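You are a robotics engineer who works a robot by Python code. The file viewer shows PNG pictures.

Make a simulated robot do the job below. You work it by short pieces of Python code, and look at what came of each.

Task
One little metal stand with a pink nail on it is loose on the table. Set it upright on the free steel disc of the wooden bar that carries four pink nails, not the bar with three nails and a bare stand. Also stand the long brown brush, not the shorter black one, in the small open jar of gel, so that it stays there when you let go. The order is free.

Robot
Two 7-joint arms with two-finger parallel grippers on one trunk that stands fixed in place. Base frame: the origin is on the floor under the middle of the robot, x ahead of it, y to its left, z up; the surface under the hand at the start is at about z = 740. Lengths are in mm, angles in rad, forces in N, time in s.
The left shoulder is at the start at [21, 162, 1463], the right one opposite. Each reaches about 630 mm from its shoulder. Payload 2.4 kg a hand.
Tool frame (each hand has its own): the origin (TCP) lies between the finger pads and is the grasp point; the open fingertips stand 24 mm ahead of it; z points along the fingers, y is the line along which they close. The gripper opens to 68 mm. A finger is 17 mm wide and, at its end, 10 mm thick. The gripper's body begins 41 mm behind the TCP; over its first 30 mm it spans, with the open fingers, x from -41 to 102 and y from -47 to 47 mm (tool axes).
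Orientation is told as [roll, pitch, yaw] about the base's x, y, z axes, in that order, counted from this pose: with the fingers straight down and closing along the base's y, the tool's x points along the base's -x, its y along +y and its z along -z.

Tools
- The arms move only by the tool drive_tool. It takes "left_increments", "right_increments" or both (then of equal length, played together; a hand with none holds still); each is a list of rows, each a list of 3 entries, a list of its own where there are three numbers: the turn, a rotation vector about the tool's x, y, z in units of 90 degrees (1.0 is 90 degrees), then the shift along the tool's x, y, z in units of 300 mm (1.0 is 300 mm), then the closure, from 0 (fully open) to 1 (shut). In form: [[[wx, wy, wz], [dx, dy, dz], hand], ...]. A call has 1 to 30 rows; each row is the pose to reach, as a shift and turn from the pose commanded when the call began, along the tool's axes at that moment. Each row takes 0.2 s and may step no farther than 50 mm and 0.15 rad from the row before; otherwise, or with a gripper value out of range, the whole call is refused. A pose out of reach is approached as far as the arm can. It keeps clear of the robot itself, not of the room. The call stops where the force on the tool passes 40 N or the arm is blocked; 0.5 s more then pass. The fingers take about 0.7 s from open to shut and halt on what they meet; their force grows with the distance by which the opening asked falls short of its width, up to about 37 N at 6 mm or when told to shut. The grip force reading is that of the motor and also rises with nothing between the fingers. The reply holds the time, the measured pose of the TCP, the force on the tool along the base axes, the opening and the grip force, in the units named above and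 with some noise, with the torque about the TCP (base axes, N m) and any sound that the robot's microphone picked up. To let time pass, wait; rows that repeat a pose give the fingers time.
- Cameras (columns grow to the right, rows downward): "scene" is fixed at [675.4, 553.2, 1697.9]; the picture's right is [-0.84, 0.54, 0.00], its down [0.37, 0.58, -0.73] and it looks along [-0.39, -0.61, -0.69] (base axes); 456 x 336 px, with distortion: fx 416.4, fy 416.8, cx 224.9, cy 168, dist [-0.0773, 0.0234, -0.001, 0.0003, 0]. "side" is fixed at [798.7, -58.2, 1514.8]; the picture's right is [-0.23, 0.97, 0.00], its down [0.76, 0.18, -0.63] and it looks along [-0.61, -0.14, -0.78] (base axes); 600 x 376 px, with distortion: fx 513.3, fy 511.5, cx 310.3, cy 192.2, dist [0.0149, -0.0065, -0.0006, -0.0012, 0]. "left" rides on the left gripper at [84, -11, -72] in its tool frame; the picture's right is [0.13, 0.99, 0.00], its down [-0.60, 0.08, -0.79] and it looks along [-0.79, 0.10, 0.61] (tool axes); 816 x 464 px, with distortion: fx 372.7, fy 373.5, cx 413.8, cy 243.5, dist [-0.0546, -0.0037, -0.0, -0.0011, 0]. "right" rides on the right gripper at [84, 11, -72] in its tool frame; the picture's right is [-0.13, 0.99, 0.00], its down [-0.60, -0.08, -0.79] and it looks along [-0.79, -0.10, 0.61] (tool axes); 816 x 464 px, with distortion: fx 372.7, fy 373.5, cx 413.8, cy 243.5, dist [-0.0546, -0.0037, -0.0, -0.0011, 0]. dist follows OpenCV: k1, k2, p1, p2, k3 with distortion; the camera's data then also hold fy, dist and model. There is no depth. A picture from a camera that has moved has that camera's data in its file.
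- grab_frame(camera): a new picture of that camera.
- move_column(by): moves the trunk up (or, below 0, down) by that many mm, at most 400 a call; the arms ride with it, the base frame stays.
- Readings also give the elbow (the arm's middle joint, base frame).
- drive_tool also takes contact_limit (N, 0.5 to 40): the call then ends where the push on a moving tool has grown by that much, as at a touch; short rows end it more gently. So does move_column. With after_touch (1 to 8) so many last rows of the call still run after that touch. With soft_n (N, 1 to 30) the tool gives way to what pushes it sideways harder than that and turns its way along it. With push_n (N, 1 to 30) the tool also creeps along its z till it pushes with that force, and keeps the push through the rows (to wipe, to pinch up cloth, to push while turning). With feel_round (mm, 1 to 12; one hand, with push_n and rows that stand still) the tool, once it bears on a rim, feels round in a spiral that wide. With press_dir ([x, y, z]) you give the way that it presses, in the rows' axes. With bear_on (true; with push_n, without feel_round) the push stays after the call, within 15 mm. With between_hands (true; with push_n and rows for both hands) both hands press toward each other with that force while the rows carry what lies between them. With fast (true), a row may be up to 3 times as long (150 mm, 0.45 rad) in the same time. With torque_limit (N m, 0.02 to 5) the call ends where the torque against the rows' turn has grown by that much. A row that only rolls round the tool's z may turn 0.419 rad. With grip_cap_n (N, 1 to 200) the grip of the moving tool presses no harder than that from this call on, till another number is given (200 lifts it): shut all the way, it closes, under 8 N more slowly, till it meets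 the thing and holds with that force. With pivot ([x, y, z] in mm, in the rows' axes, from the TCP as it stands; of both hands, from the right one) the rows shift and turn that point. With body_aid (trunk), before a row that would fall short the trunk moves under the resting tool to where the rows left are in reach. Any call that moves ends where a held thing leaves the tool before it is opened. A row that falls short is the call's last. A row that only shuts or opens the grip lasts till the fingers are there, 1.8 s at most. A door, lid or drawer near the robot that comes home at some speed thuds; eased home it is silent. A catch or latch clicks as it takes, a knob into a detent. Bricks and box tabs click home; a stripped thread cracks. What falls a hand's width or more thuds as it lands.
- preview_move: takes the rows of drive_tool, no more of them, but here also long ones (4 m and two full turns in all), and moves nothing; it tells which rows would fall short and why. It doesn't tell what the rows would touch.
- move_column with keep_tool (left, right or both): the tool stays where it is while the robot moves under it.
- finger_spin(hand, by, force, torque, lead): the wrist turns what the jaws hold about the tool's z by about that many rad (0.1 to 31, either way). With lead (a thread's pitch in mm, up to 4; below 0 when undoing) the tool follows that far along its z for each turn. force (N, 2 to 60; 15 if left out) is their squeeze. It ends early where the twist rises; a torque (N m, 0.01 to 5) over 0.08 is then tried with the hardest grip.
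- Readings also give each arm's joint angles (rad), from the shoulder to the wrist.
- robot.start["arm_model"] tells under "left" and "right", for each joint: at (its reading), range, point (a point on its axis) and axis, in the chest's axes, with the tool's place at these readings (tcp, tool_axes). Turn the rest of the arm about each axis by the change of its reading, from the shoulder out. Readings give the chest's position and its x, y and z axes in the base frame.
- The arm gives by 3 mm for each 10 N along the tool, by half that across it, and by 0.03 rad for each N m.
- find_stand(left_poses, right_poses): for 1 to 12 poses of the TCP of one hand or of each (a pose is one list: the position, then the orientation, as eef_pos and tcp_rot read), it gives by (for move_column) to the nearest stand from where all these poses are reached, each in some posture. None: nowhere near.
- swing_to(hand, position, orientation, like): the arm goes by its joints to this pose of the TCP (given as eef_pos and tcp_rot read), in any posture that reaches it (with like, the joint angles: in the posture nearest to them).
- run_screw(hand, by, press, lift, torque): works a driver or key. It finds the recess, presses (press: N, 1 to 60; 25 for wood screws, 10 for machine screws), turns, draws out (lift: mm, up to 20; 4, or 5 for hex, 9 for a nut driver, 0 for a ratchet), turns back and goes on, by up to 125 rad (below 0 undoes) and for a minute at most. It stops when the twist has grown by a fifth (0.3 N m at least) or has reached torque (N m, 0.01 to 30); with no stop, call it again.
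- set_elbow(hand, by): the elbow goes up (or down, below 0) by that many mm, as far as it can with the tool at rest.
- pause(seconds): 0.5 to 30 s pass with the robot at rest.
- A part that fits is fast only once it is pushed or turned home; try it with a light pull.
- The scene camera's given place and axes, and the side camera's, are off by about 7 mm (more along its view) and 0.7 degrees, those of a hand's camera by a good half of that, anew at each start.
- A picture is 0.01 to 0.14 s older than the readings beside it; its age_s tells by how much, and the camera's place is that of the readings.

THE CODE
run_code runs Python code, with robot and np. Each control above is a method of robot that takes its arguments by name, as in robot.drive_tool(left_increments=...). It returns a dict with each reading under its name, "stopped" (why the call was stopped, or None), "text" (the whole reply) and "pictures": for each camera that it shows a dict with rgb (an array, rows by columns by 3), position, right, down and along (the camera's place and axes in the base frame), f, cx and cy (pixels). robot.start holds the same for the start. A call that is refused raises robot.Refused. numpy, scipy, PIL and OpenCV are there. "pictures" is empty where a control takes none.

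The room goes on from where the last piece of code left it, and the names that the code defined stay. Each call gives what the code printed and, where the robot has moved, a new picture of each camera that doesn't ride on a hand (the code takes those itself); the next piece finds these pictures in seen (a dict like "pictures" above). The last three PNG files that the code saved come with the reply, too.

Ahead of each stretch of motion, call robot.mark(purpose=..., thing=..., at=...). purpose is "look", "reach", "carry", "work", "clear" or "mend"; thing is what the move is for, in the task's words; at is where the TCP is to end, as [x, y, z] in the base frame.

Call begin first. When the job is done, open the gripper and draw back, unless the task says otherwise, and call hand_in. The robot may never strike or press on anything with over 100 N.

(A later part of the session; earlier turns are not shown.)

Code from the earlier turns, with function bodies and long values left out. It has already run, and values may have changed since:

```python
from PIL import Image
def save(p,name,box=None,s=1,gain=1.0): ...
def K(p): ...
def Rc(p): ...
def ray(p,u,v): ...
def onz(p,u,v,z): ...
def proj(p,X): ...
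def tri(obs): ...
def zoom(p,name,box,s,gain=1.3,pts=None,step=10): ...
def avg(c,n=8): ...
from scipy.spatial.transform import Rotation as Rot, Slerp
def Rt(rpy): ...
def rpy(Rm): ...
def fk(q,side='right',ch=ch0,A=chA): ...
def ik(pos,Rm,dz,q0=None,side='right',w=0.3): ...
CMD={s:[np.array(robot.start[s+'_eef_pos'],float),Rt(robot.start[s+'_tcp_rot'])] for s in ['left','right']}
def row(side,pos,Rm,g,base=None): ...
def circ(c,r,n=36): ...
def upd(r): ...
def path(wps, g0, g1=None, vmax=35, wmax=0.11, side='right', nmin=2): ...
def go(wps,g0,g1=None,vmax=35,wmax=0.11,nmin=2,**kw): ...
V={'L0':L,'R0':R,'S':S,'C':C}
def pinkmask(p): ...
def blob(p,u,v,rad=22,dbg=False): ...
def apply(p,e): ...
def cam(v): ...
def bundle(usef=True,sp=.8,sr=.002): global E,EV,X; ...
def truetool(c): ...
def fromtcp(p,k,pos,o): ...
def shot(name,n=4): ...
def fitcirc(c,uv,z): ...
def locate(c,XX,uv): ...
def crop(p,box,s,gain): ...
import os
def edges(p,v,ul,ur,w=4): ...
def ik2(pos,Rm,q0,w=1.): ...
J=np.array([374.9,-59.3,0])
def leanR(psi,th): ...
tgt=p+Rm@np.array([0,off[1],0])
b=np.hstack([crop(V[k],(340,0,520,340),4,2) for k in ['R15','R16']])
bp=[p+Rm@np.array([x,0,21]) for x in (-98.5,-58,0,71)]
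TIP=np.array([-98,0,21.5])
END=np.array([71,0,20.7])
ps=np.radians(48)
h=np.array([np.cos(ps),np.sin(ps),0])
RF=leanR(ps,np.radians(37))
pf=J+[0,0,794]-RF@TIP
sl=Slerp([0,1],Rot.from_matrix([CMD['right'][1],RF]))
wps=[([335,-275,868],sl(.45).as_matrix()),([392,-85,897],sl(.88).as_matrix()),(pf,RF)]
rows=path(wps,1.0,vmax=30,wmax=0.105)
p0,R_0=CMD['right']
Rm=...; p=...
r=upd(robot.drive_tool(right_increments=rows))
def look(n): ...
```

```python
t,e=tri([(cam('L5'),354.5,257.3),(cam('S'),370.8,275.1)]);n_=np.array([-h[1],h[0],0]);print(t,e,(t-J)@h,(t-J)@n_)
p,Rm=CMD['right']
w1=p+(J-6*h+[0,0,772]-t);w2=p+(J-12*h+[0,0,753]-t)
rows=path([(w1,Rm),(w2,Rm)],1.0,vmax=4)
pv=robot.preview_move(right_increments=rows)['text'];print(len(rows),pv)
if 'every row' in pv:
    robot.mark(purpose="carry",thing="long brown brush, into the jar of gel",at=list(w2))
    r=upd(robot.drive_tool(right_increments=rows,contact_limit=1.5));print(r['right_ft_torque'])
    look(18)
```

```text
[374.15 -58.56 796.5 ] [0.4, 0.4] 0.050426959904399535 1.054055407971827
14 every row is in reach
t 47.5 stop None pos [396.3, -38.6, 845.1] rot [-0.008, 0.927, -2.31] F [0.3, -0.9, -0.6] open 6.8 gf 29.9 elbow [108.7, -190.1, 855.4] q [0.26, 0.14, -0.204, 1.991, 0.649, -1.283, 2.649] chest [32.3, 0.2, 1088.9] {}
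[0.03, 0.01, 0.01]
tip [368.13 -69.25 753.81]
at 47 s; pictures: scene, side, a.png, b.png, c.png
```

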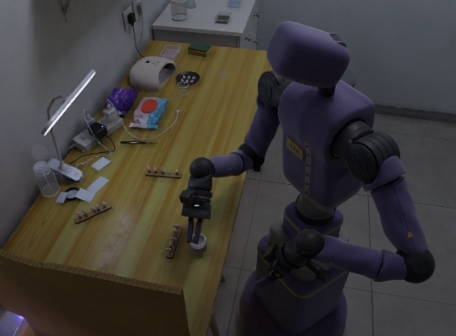

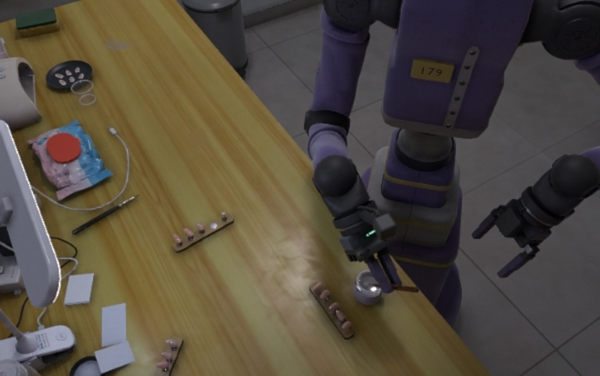

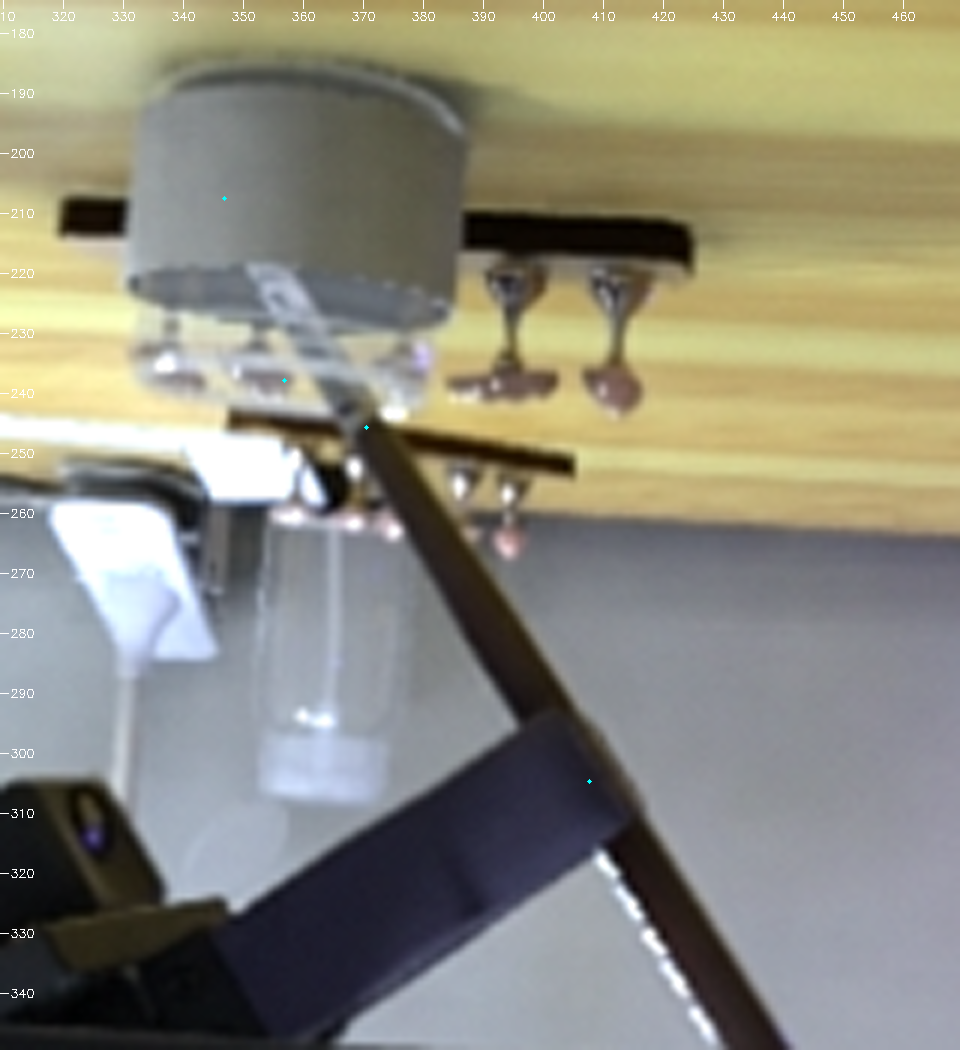

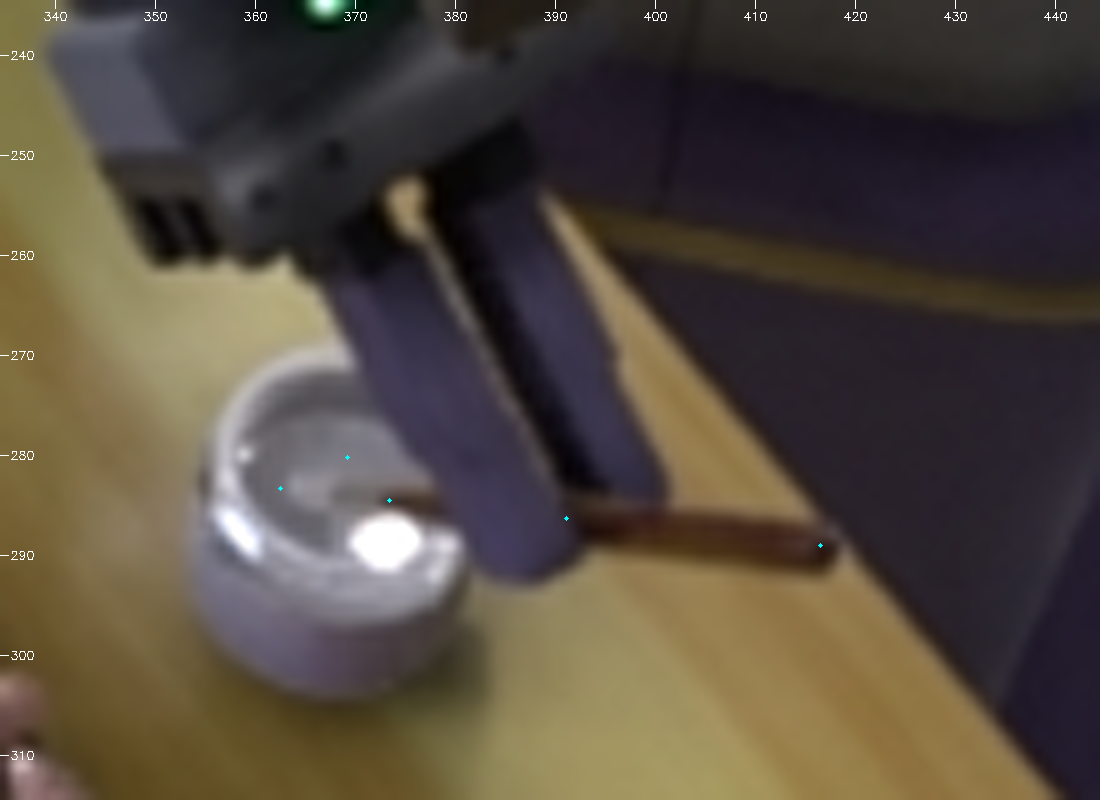

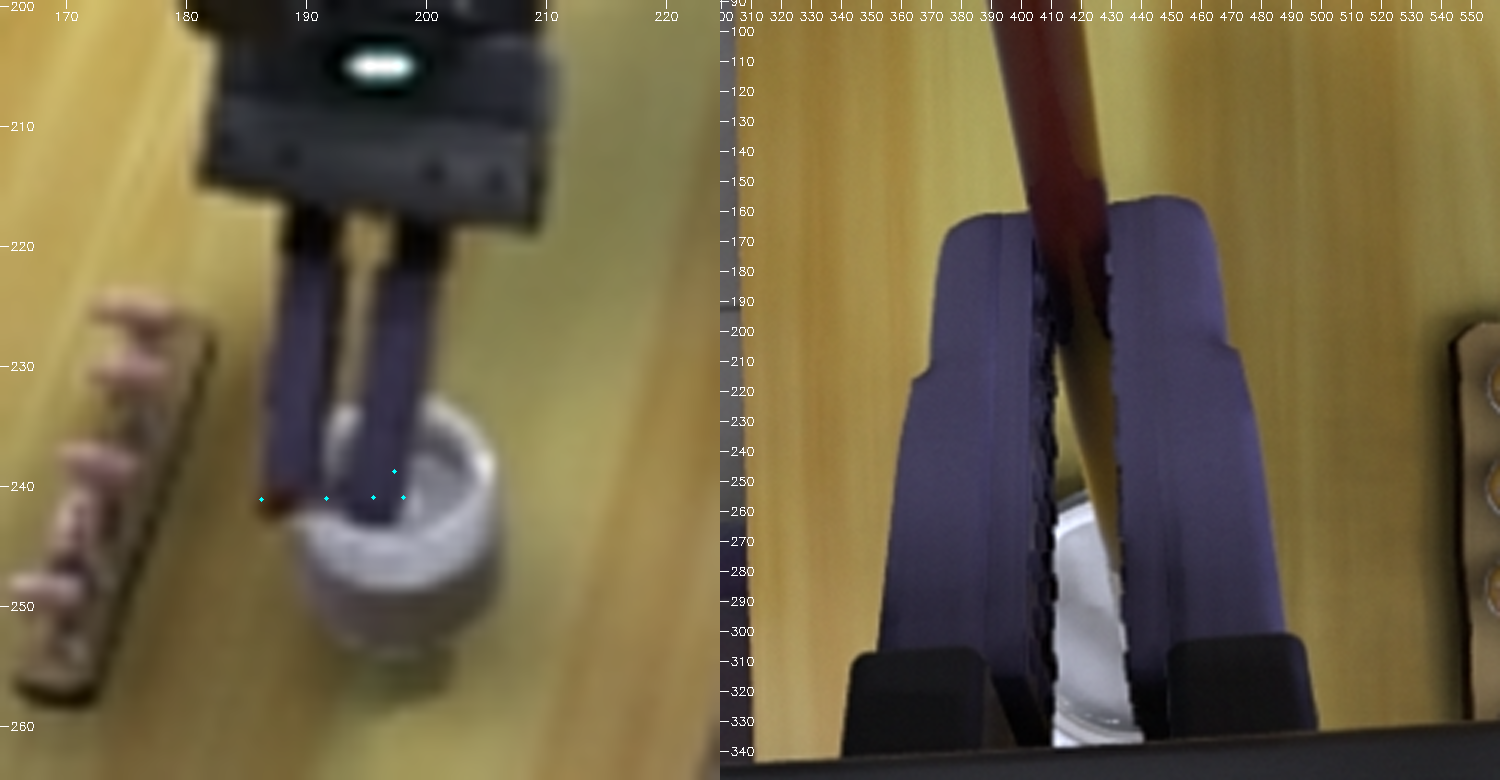

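```python
p,Rm=CMD['right'];d=-1.3*h+[0,0,-11]
rows=[row('right',p+d*(i+1)/13,Rm,1.0) for i in range(13)]
robot.mark(purpose="carry",thing="long brown brush, onto the floor of the jar of gel",at=list(p+d*0.8))
r=upd(robot.drive_tool(right_increments=rows,contact_limit=1.2));print(r['right_ft_torque'])
look(19)
```

```text
t 50.1 stop stopped in row 11 (right hand): the force on the tool changed by as much as was asked; the commanded pose now lies on the row's line, as far along as the tool got pos [397.0, -38.0, 837.1] rot [-0.008, 0.927, -2.31] F [0.8, 0.1, -1.1] open 6.8 gf 29.8 elbow [107.3, -191.7, 854.6] q [0.251, 0.138, -0.204, 1.97, 0.651, -1.26, 2.63] chest [32.3, 0.2, 1088.9] {}
[-0.03, 0.02, -0.01]
tip [368.83 -68.65 745.81]
at 51 s; pictures: scene, side, a.png, b.png, c.png
```

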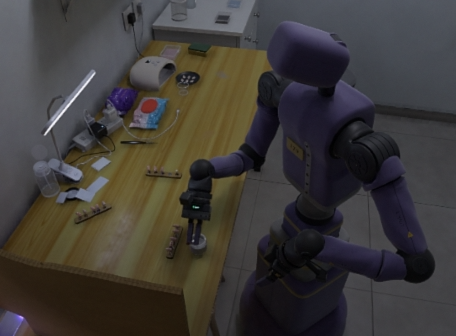

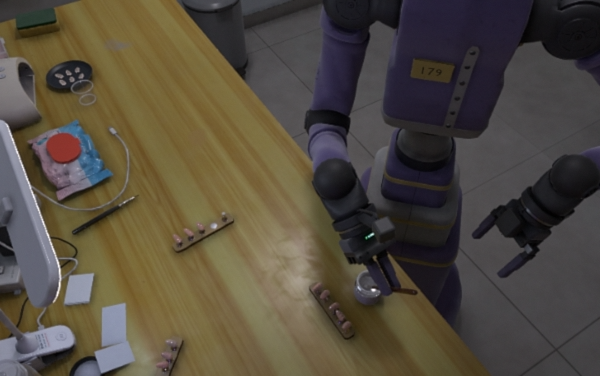

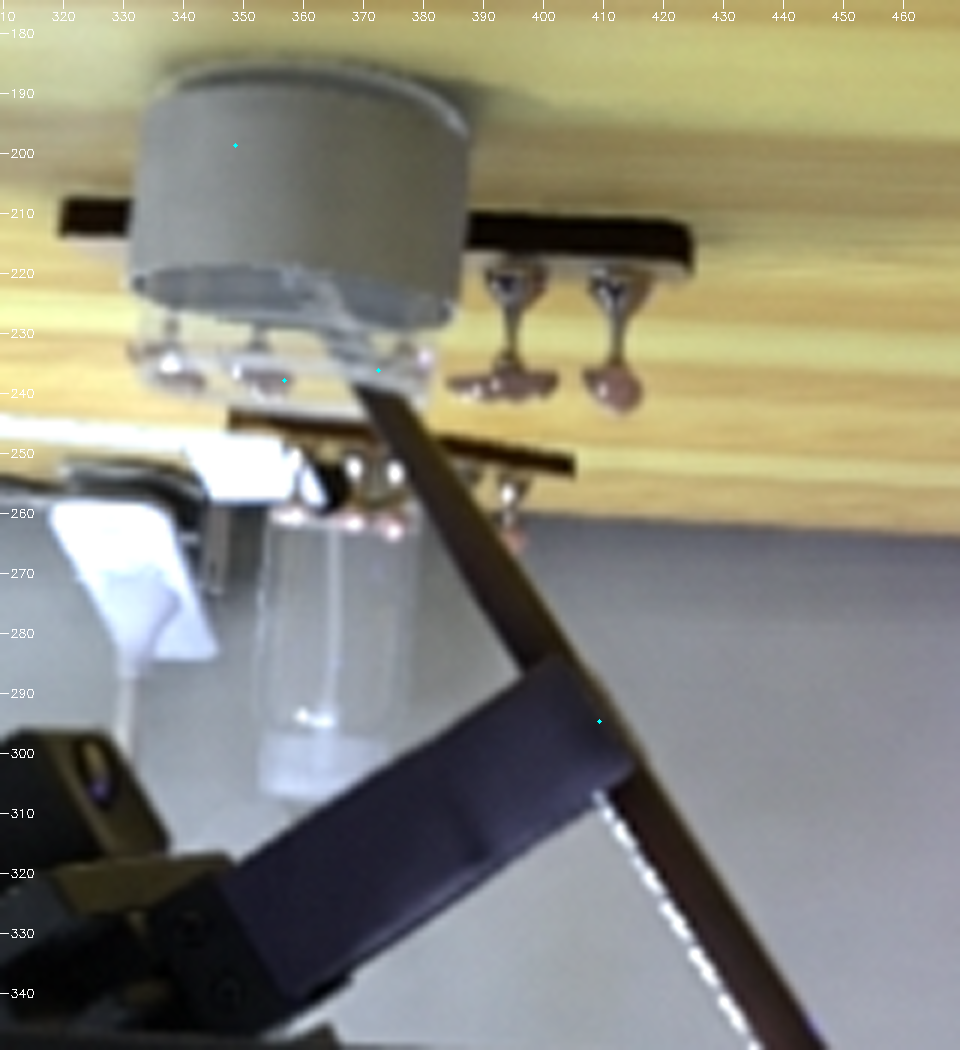

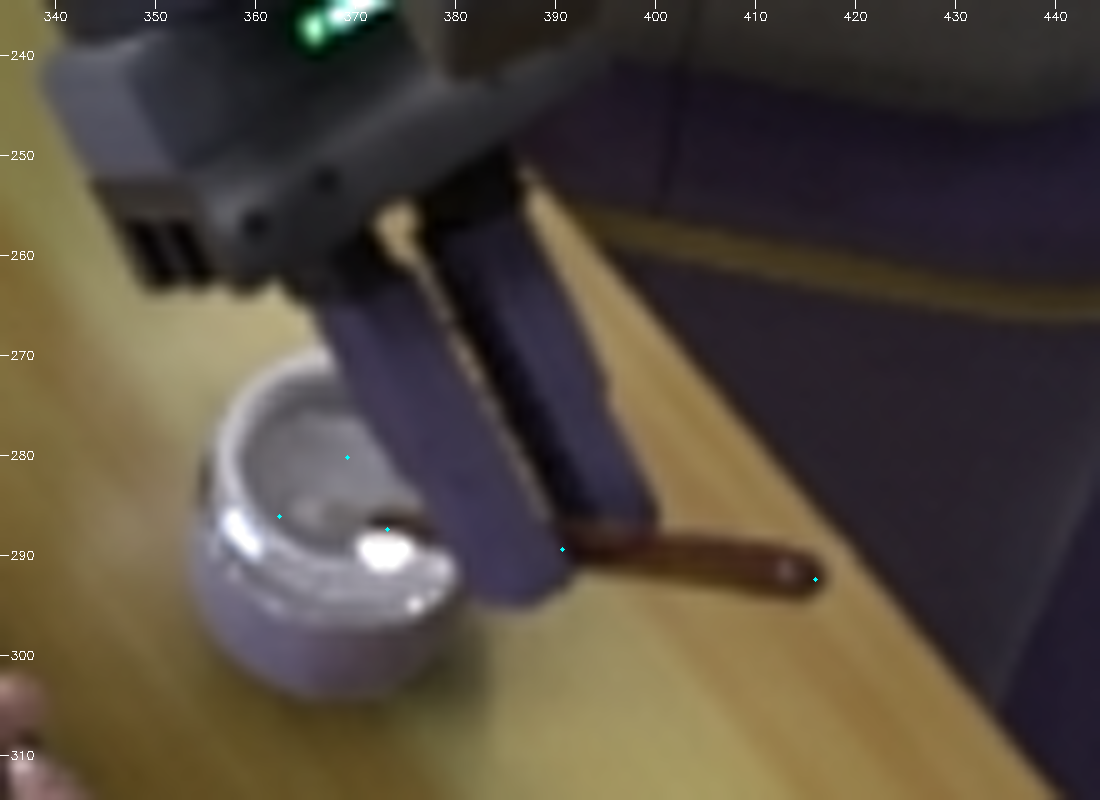

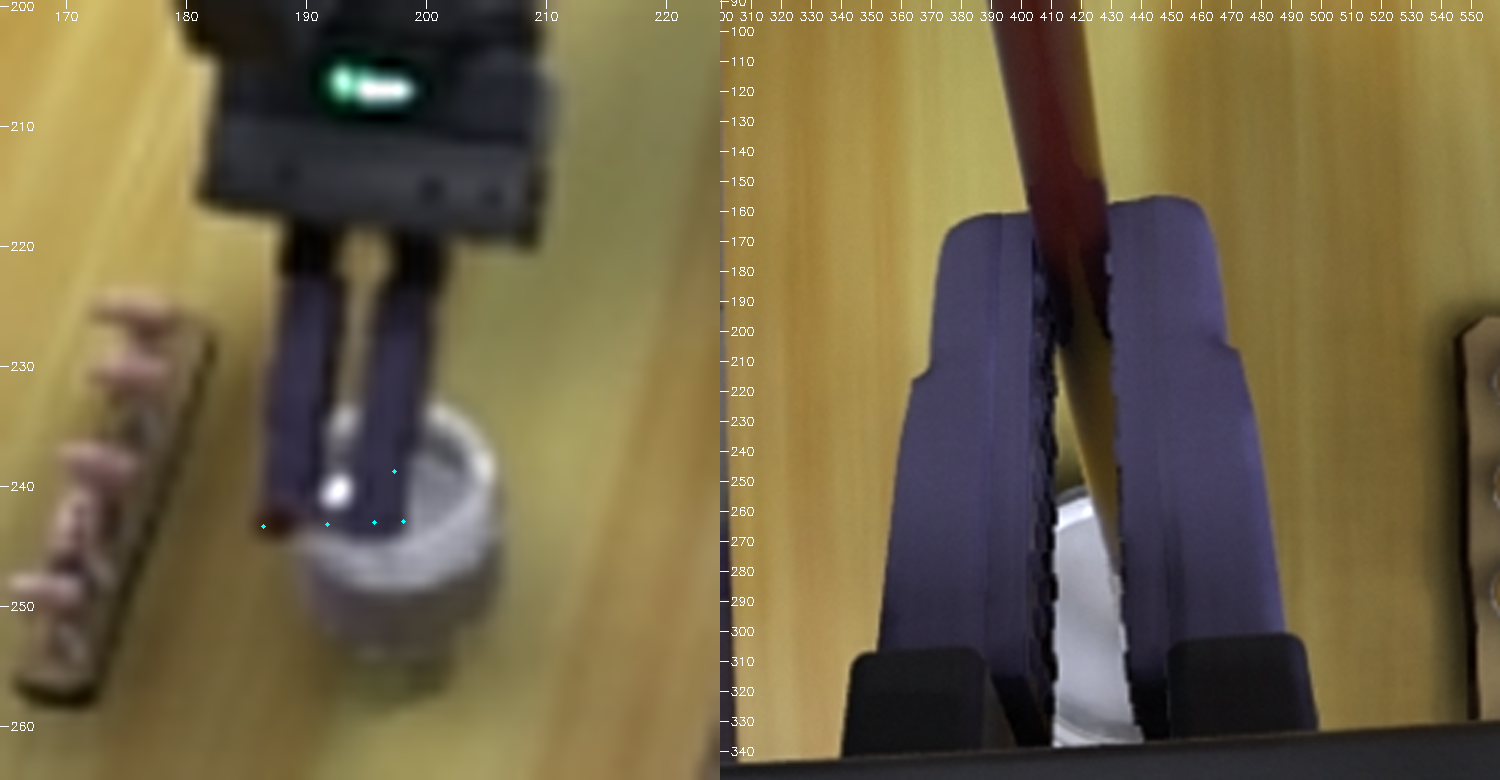

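```python
p,Rm=CMD['right']
robot.mark(purpose="carry",thing="long brown brush, leaned on the rim of the jar of gel",at=list(p+Rm@[1.3,0,4.3]))
rows=[[[0,-0.06*f/(np.pi/2),0],[0,0,0],1.0] for f in (.25,.5,.75,1)]
r=upd(robot.drive_tool(right_increments=rows,pivot=[-72,0,21.4],contact_limit=2.5))
robot.mark(purpose="clear",thing="long brown brush",at=list(CMD['right'][0]))
r=upd(robot.drive_tool(right_increments=[[[0,0,0],[0,0,0],0.65]]));print(r['text'][-300:])
look(20)
```

```text
t 51.8 stop None pos [398.8, -36.6, 835.4] rot [-0.006, 0.864, -2.311] F [-0.5, -1.0, -0.7] open 6.8 gf 30.0 elbow [114.0, -186.1, 857.8] q [0.288, 0.129, -0.23, 1.957, 0.604, -1.321, 2.67] chest [32.3, 0.3, 1088.9] {}
t 52.4 stop None pos [399.0, -36.2, 835.8] rot [-0.006, 0.861, -2.311] F [-0.8, 0.5, 0.6] open 23.4 gf 0.0 elbow [115.8, -186.5, 856.5] q [0.291, 0.129, -0.23, 1.957, 0.602, -1.325, 2.672] chest [32.3, 0.3, 1088.9] {}
 1.957, 0.602, -1.325, 2.672]
right_elbow: [115.8, -186.5, 856.5]
right joints allow a turn about the tool's z of: [0.524, -6.283]
trunk travel left (down, up): [-302.0, 547.0]
chest position: [32.3, 0.3, 1088.9]
chest axes: [[0.9932, -0.0001, -0.1164], [0.0, 1.0, -0.0009], [0.1164, 0.0009, 0.9932]]
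tip [366.83 -71.23 747.46]
at 53 s; pictures: scene, side, a.png, b.png, c.png
```

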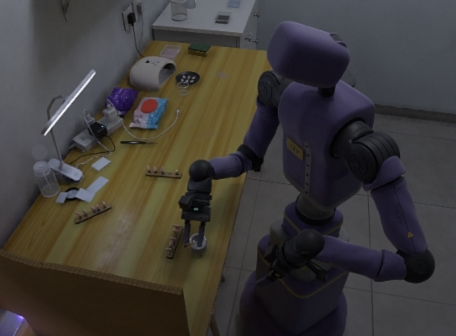

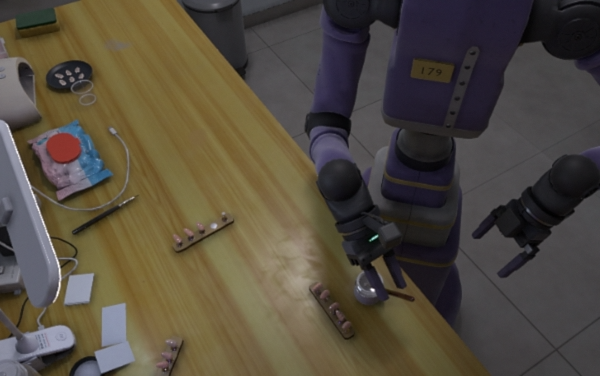

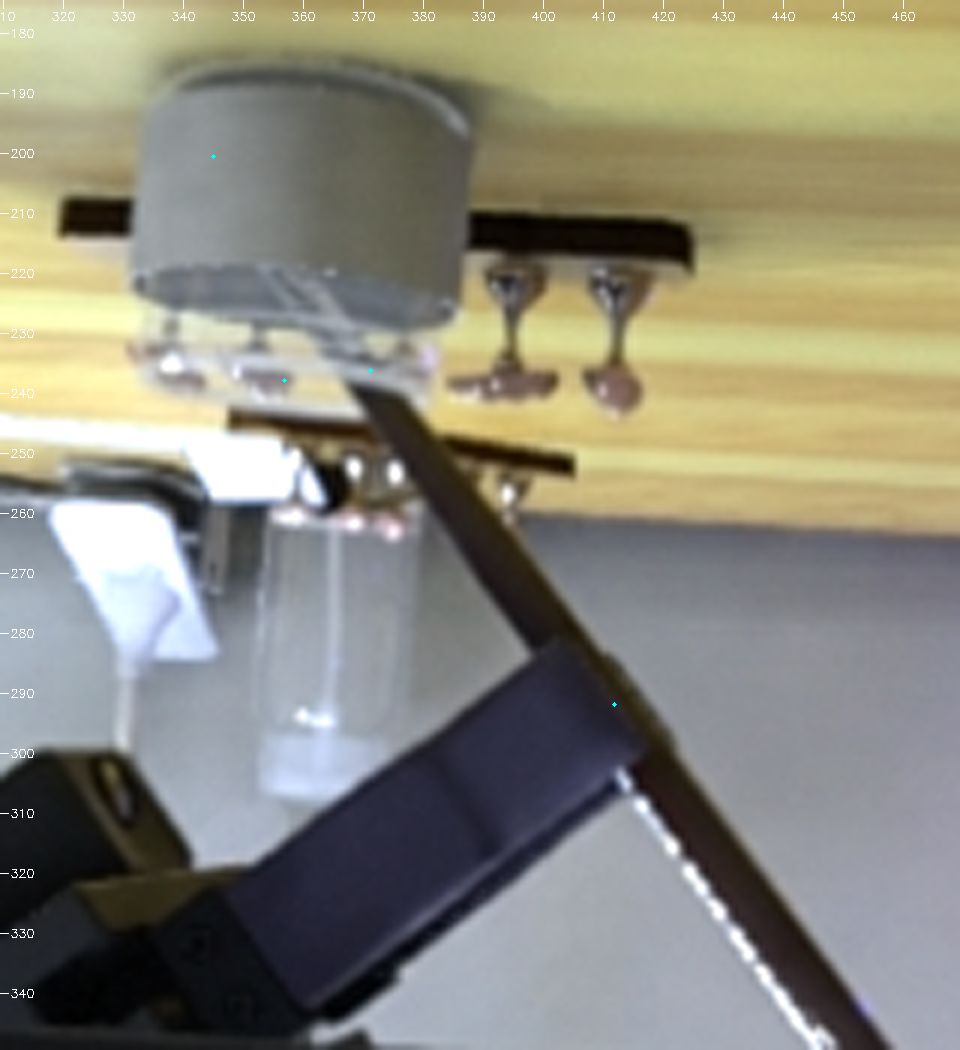

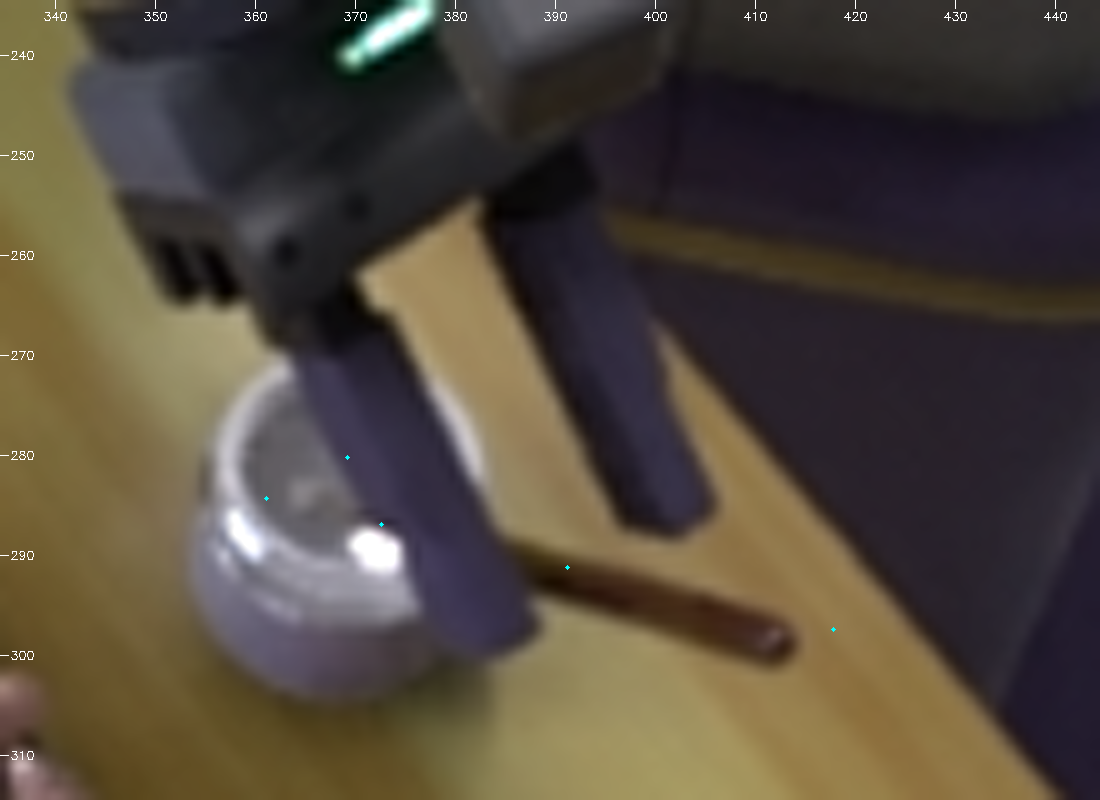

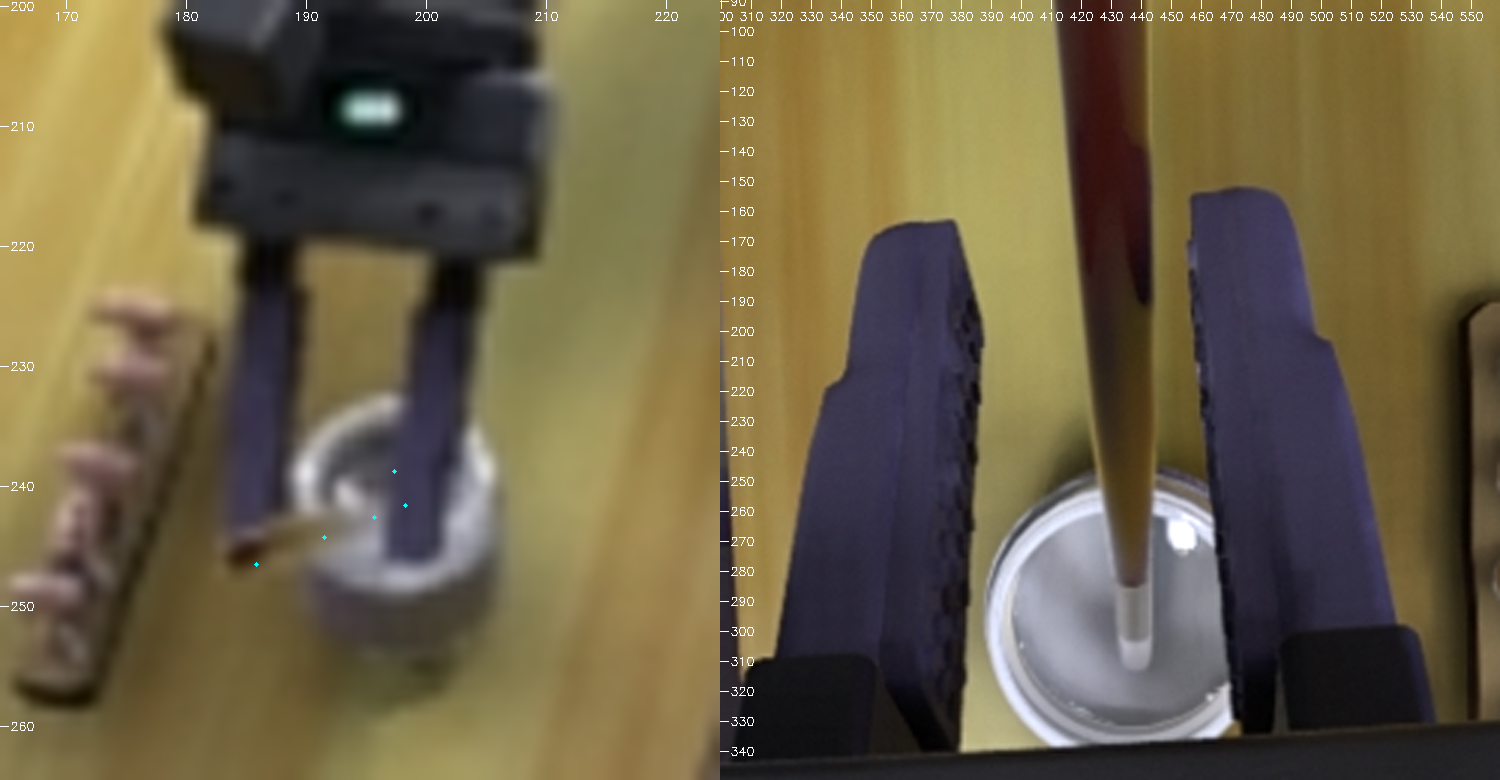

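```python
p,Rm=CMD['right']
w1=p+Rm@[0,0,-30];w2=p+Rm@[25,15,-85]
rows=path([(w1,Rm),(w2,Rm)],0.65,0.0,vmax=16)
pv=robot.preview_move(right_increments=rows)['text'];print(w2,pv)
if 'every row' in pv:
    robot.mark(purpose="clear",thing="long brown brush",at=list(w2))
    r=upd(robot.drive_tool(right_increments=rows))
    shot('L21');shot('R21')
    r=upd(robot.pause(seconds=4))
    shot('L22');shot('R22');V['S22']=avg('side')
    a=np.hstack([crop(V[k],(310,175,470,350),4,2.2) for k in ['L21','L22']]);Image.fromarray(a).save('a.png')
    b=np.hstack([crop(V[k],(330,0,620,340),2.5,1.8) for k in ['R21','R22']]);Image.fromarray(b).save('b.png');os.remove('tmp.png')
    save(np.vstack([V['S']['rgb'][120:],V['S22']['rgb'][120:]]),'c.png',None,2.2,1.4)
```

```text
[378.   -82.18 910.1 ] every row is in reach
t 54.7 stop None pos [377.8, -83.6, 910.4] rot [-0.009, 0.869, -2.314] F [-0.1, -0.2, 0.0] open 68.1 gf 0.1 elbow [132.8, -214.9, 867.5] q [0.361, 0.234, -0.063, 2.225, 0.784, -1.63, 2.801] chest [32.3, 0.0, 1088.9] {}
t 58.7 stop None pos [377.9, -83.5, 910.3] rot [-0.009, 0.869, -2.314] F [0.0, -0.3, -0.3] open 68.1 gf 0.1 elbow [132.8, -214.9, 867.5] q [0.36, 0.234, -0.063, 2.225, 0.784, -1.628, 2.8] chest [32.3, 0.0, 1088.9] {}
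at 59 s; pictures: scene, side, a.png, b.png, c.png
```

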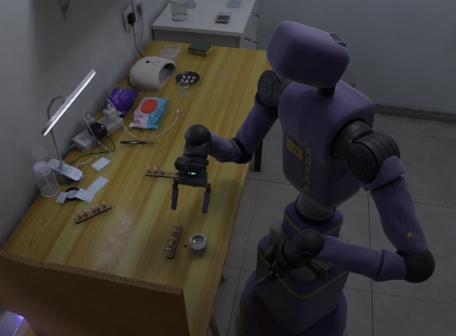

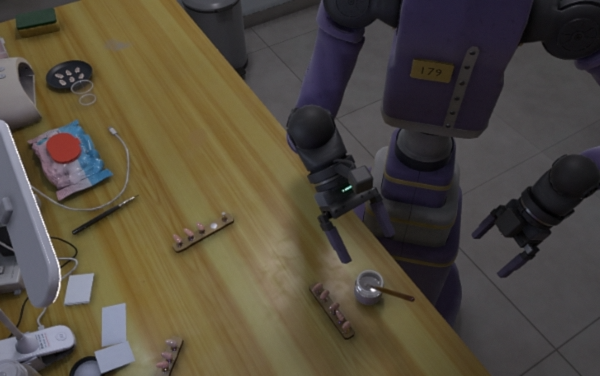

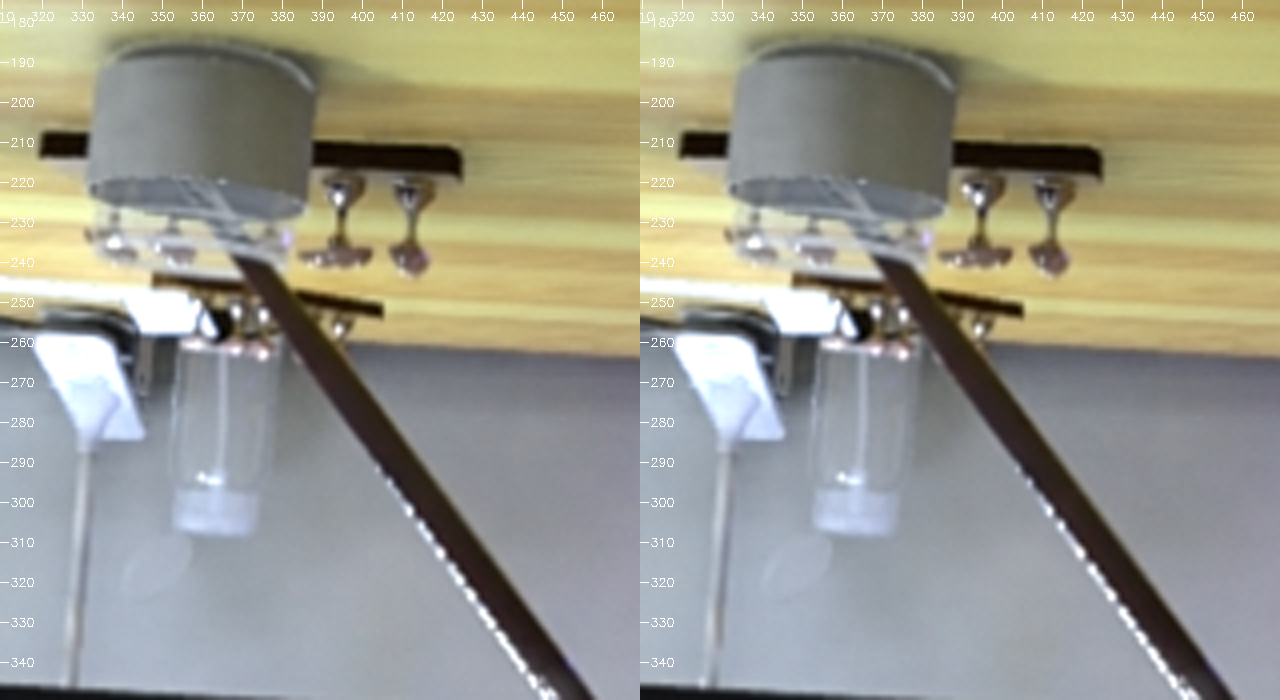

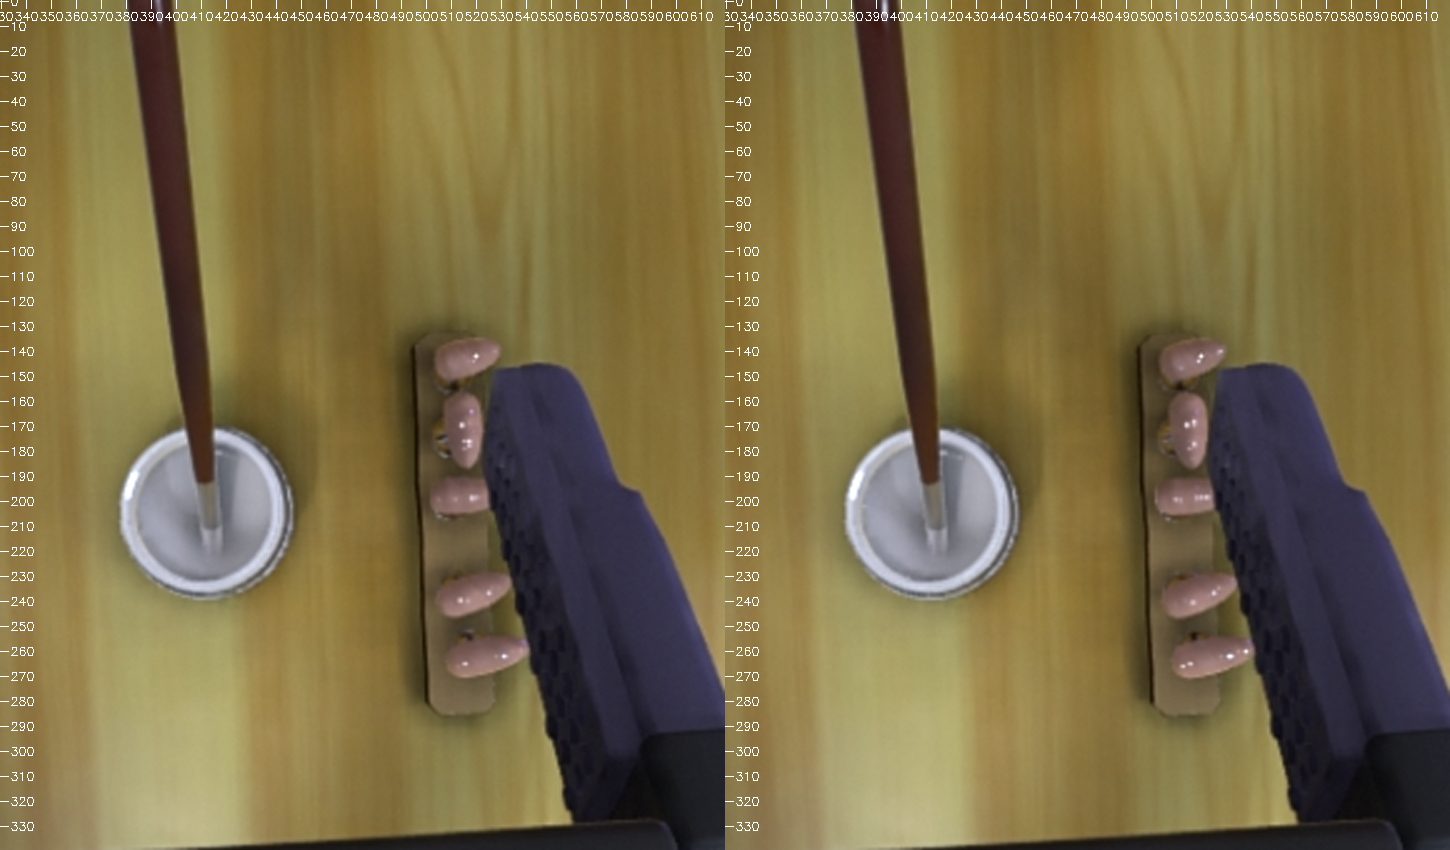

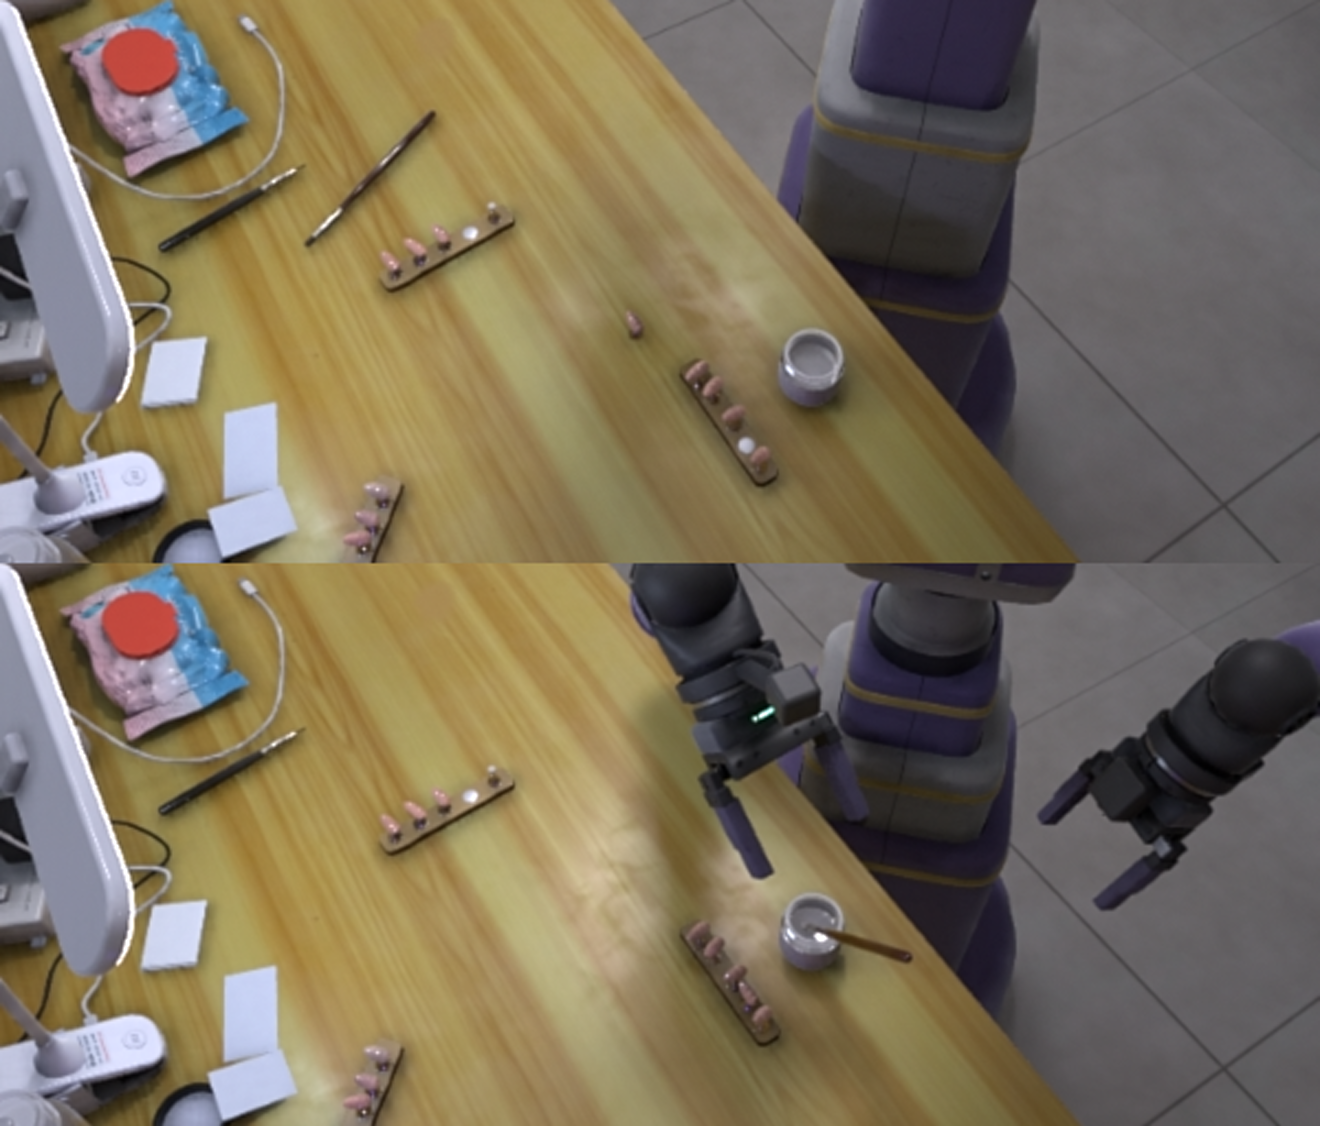

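Request:
hand_in()

```text
Handed in.
```

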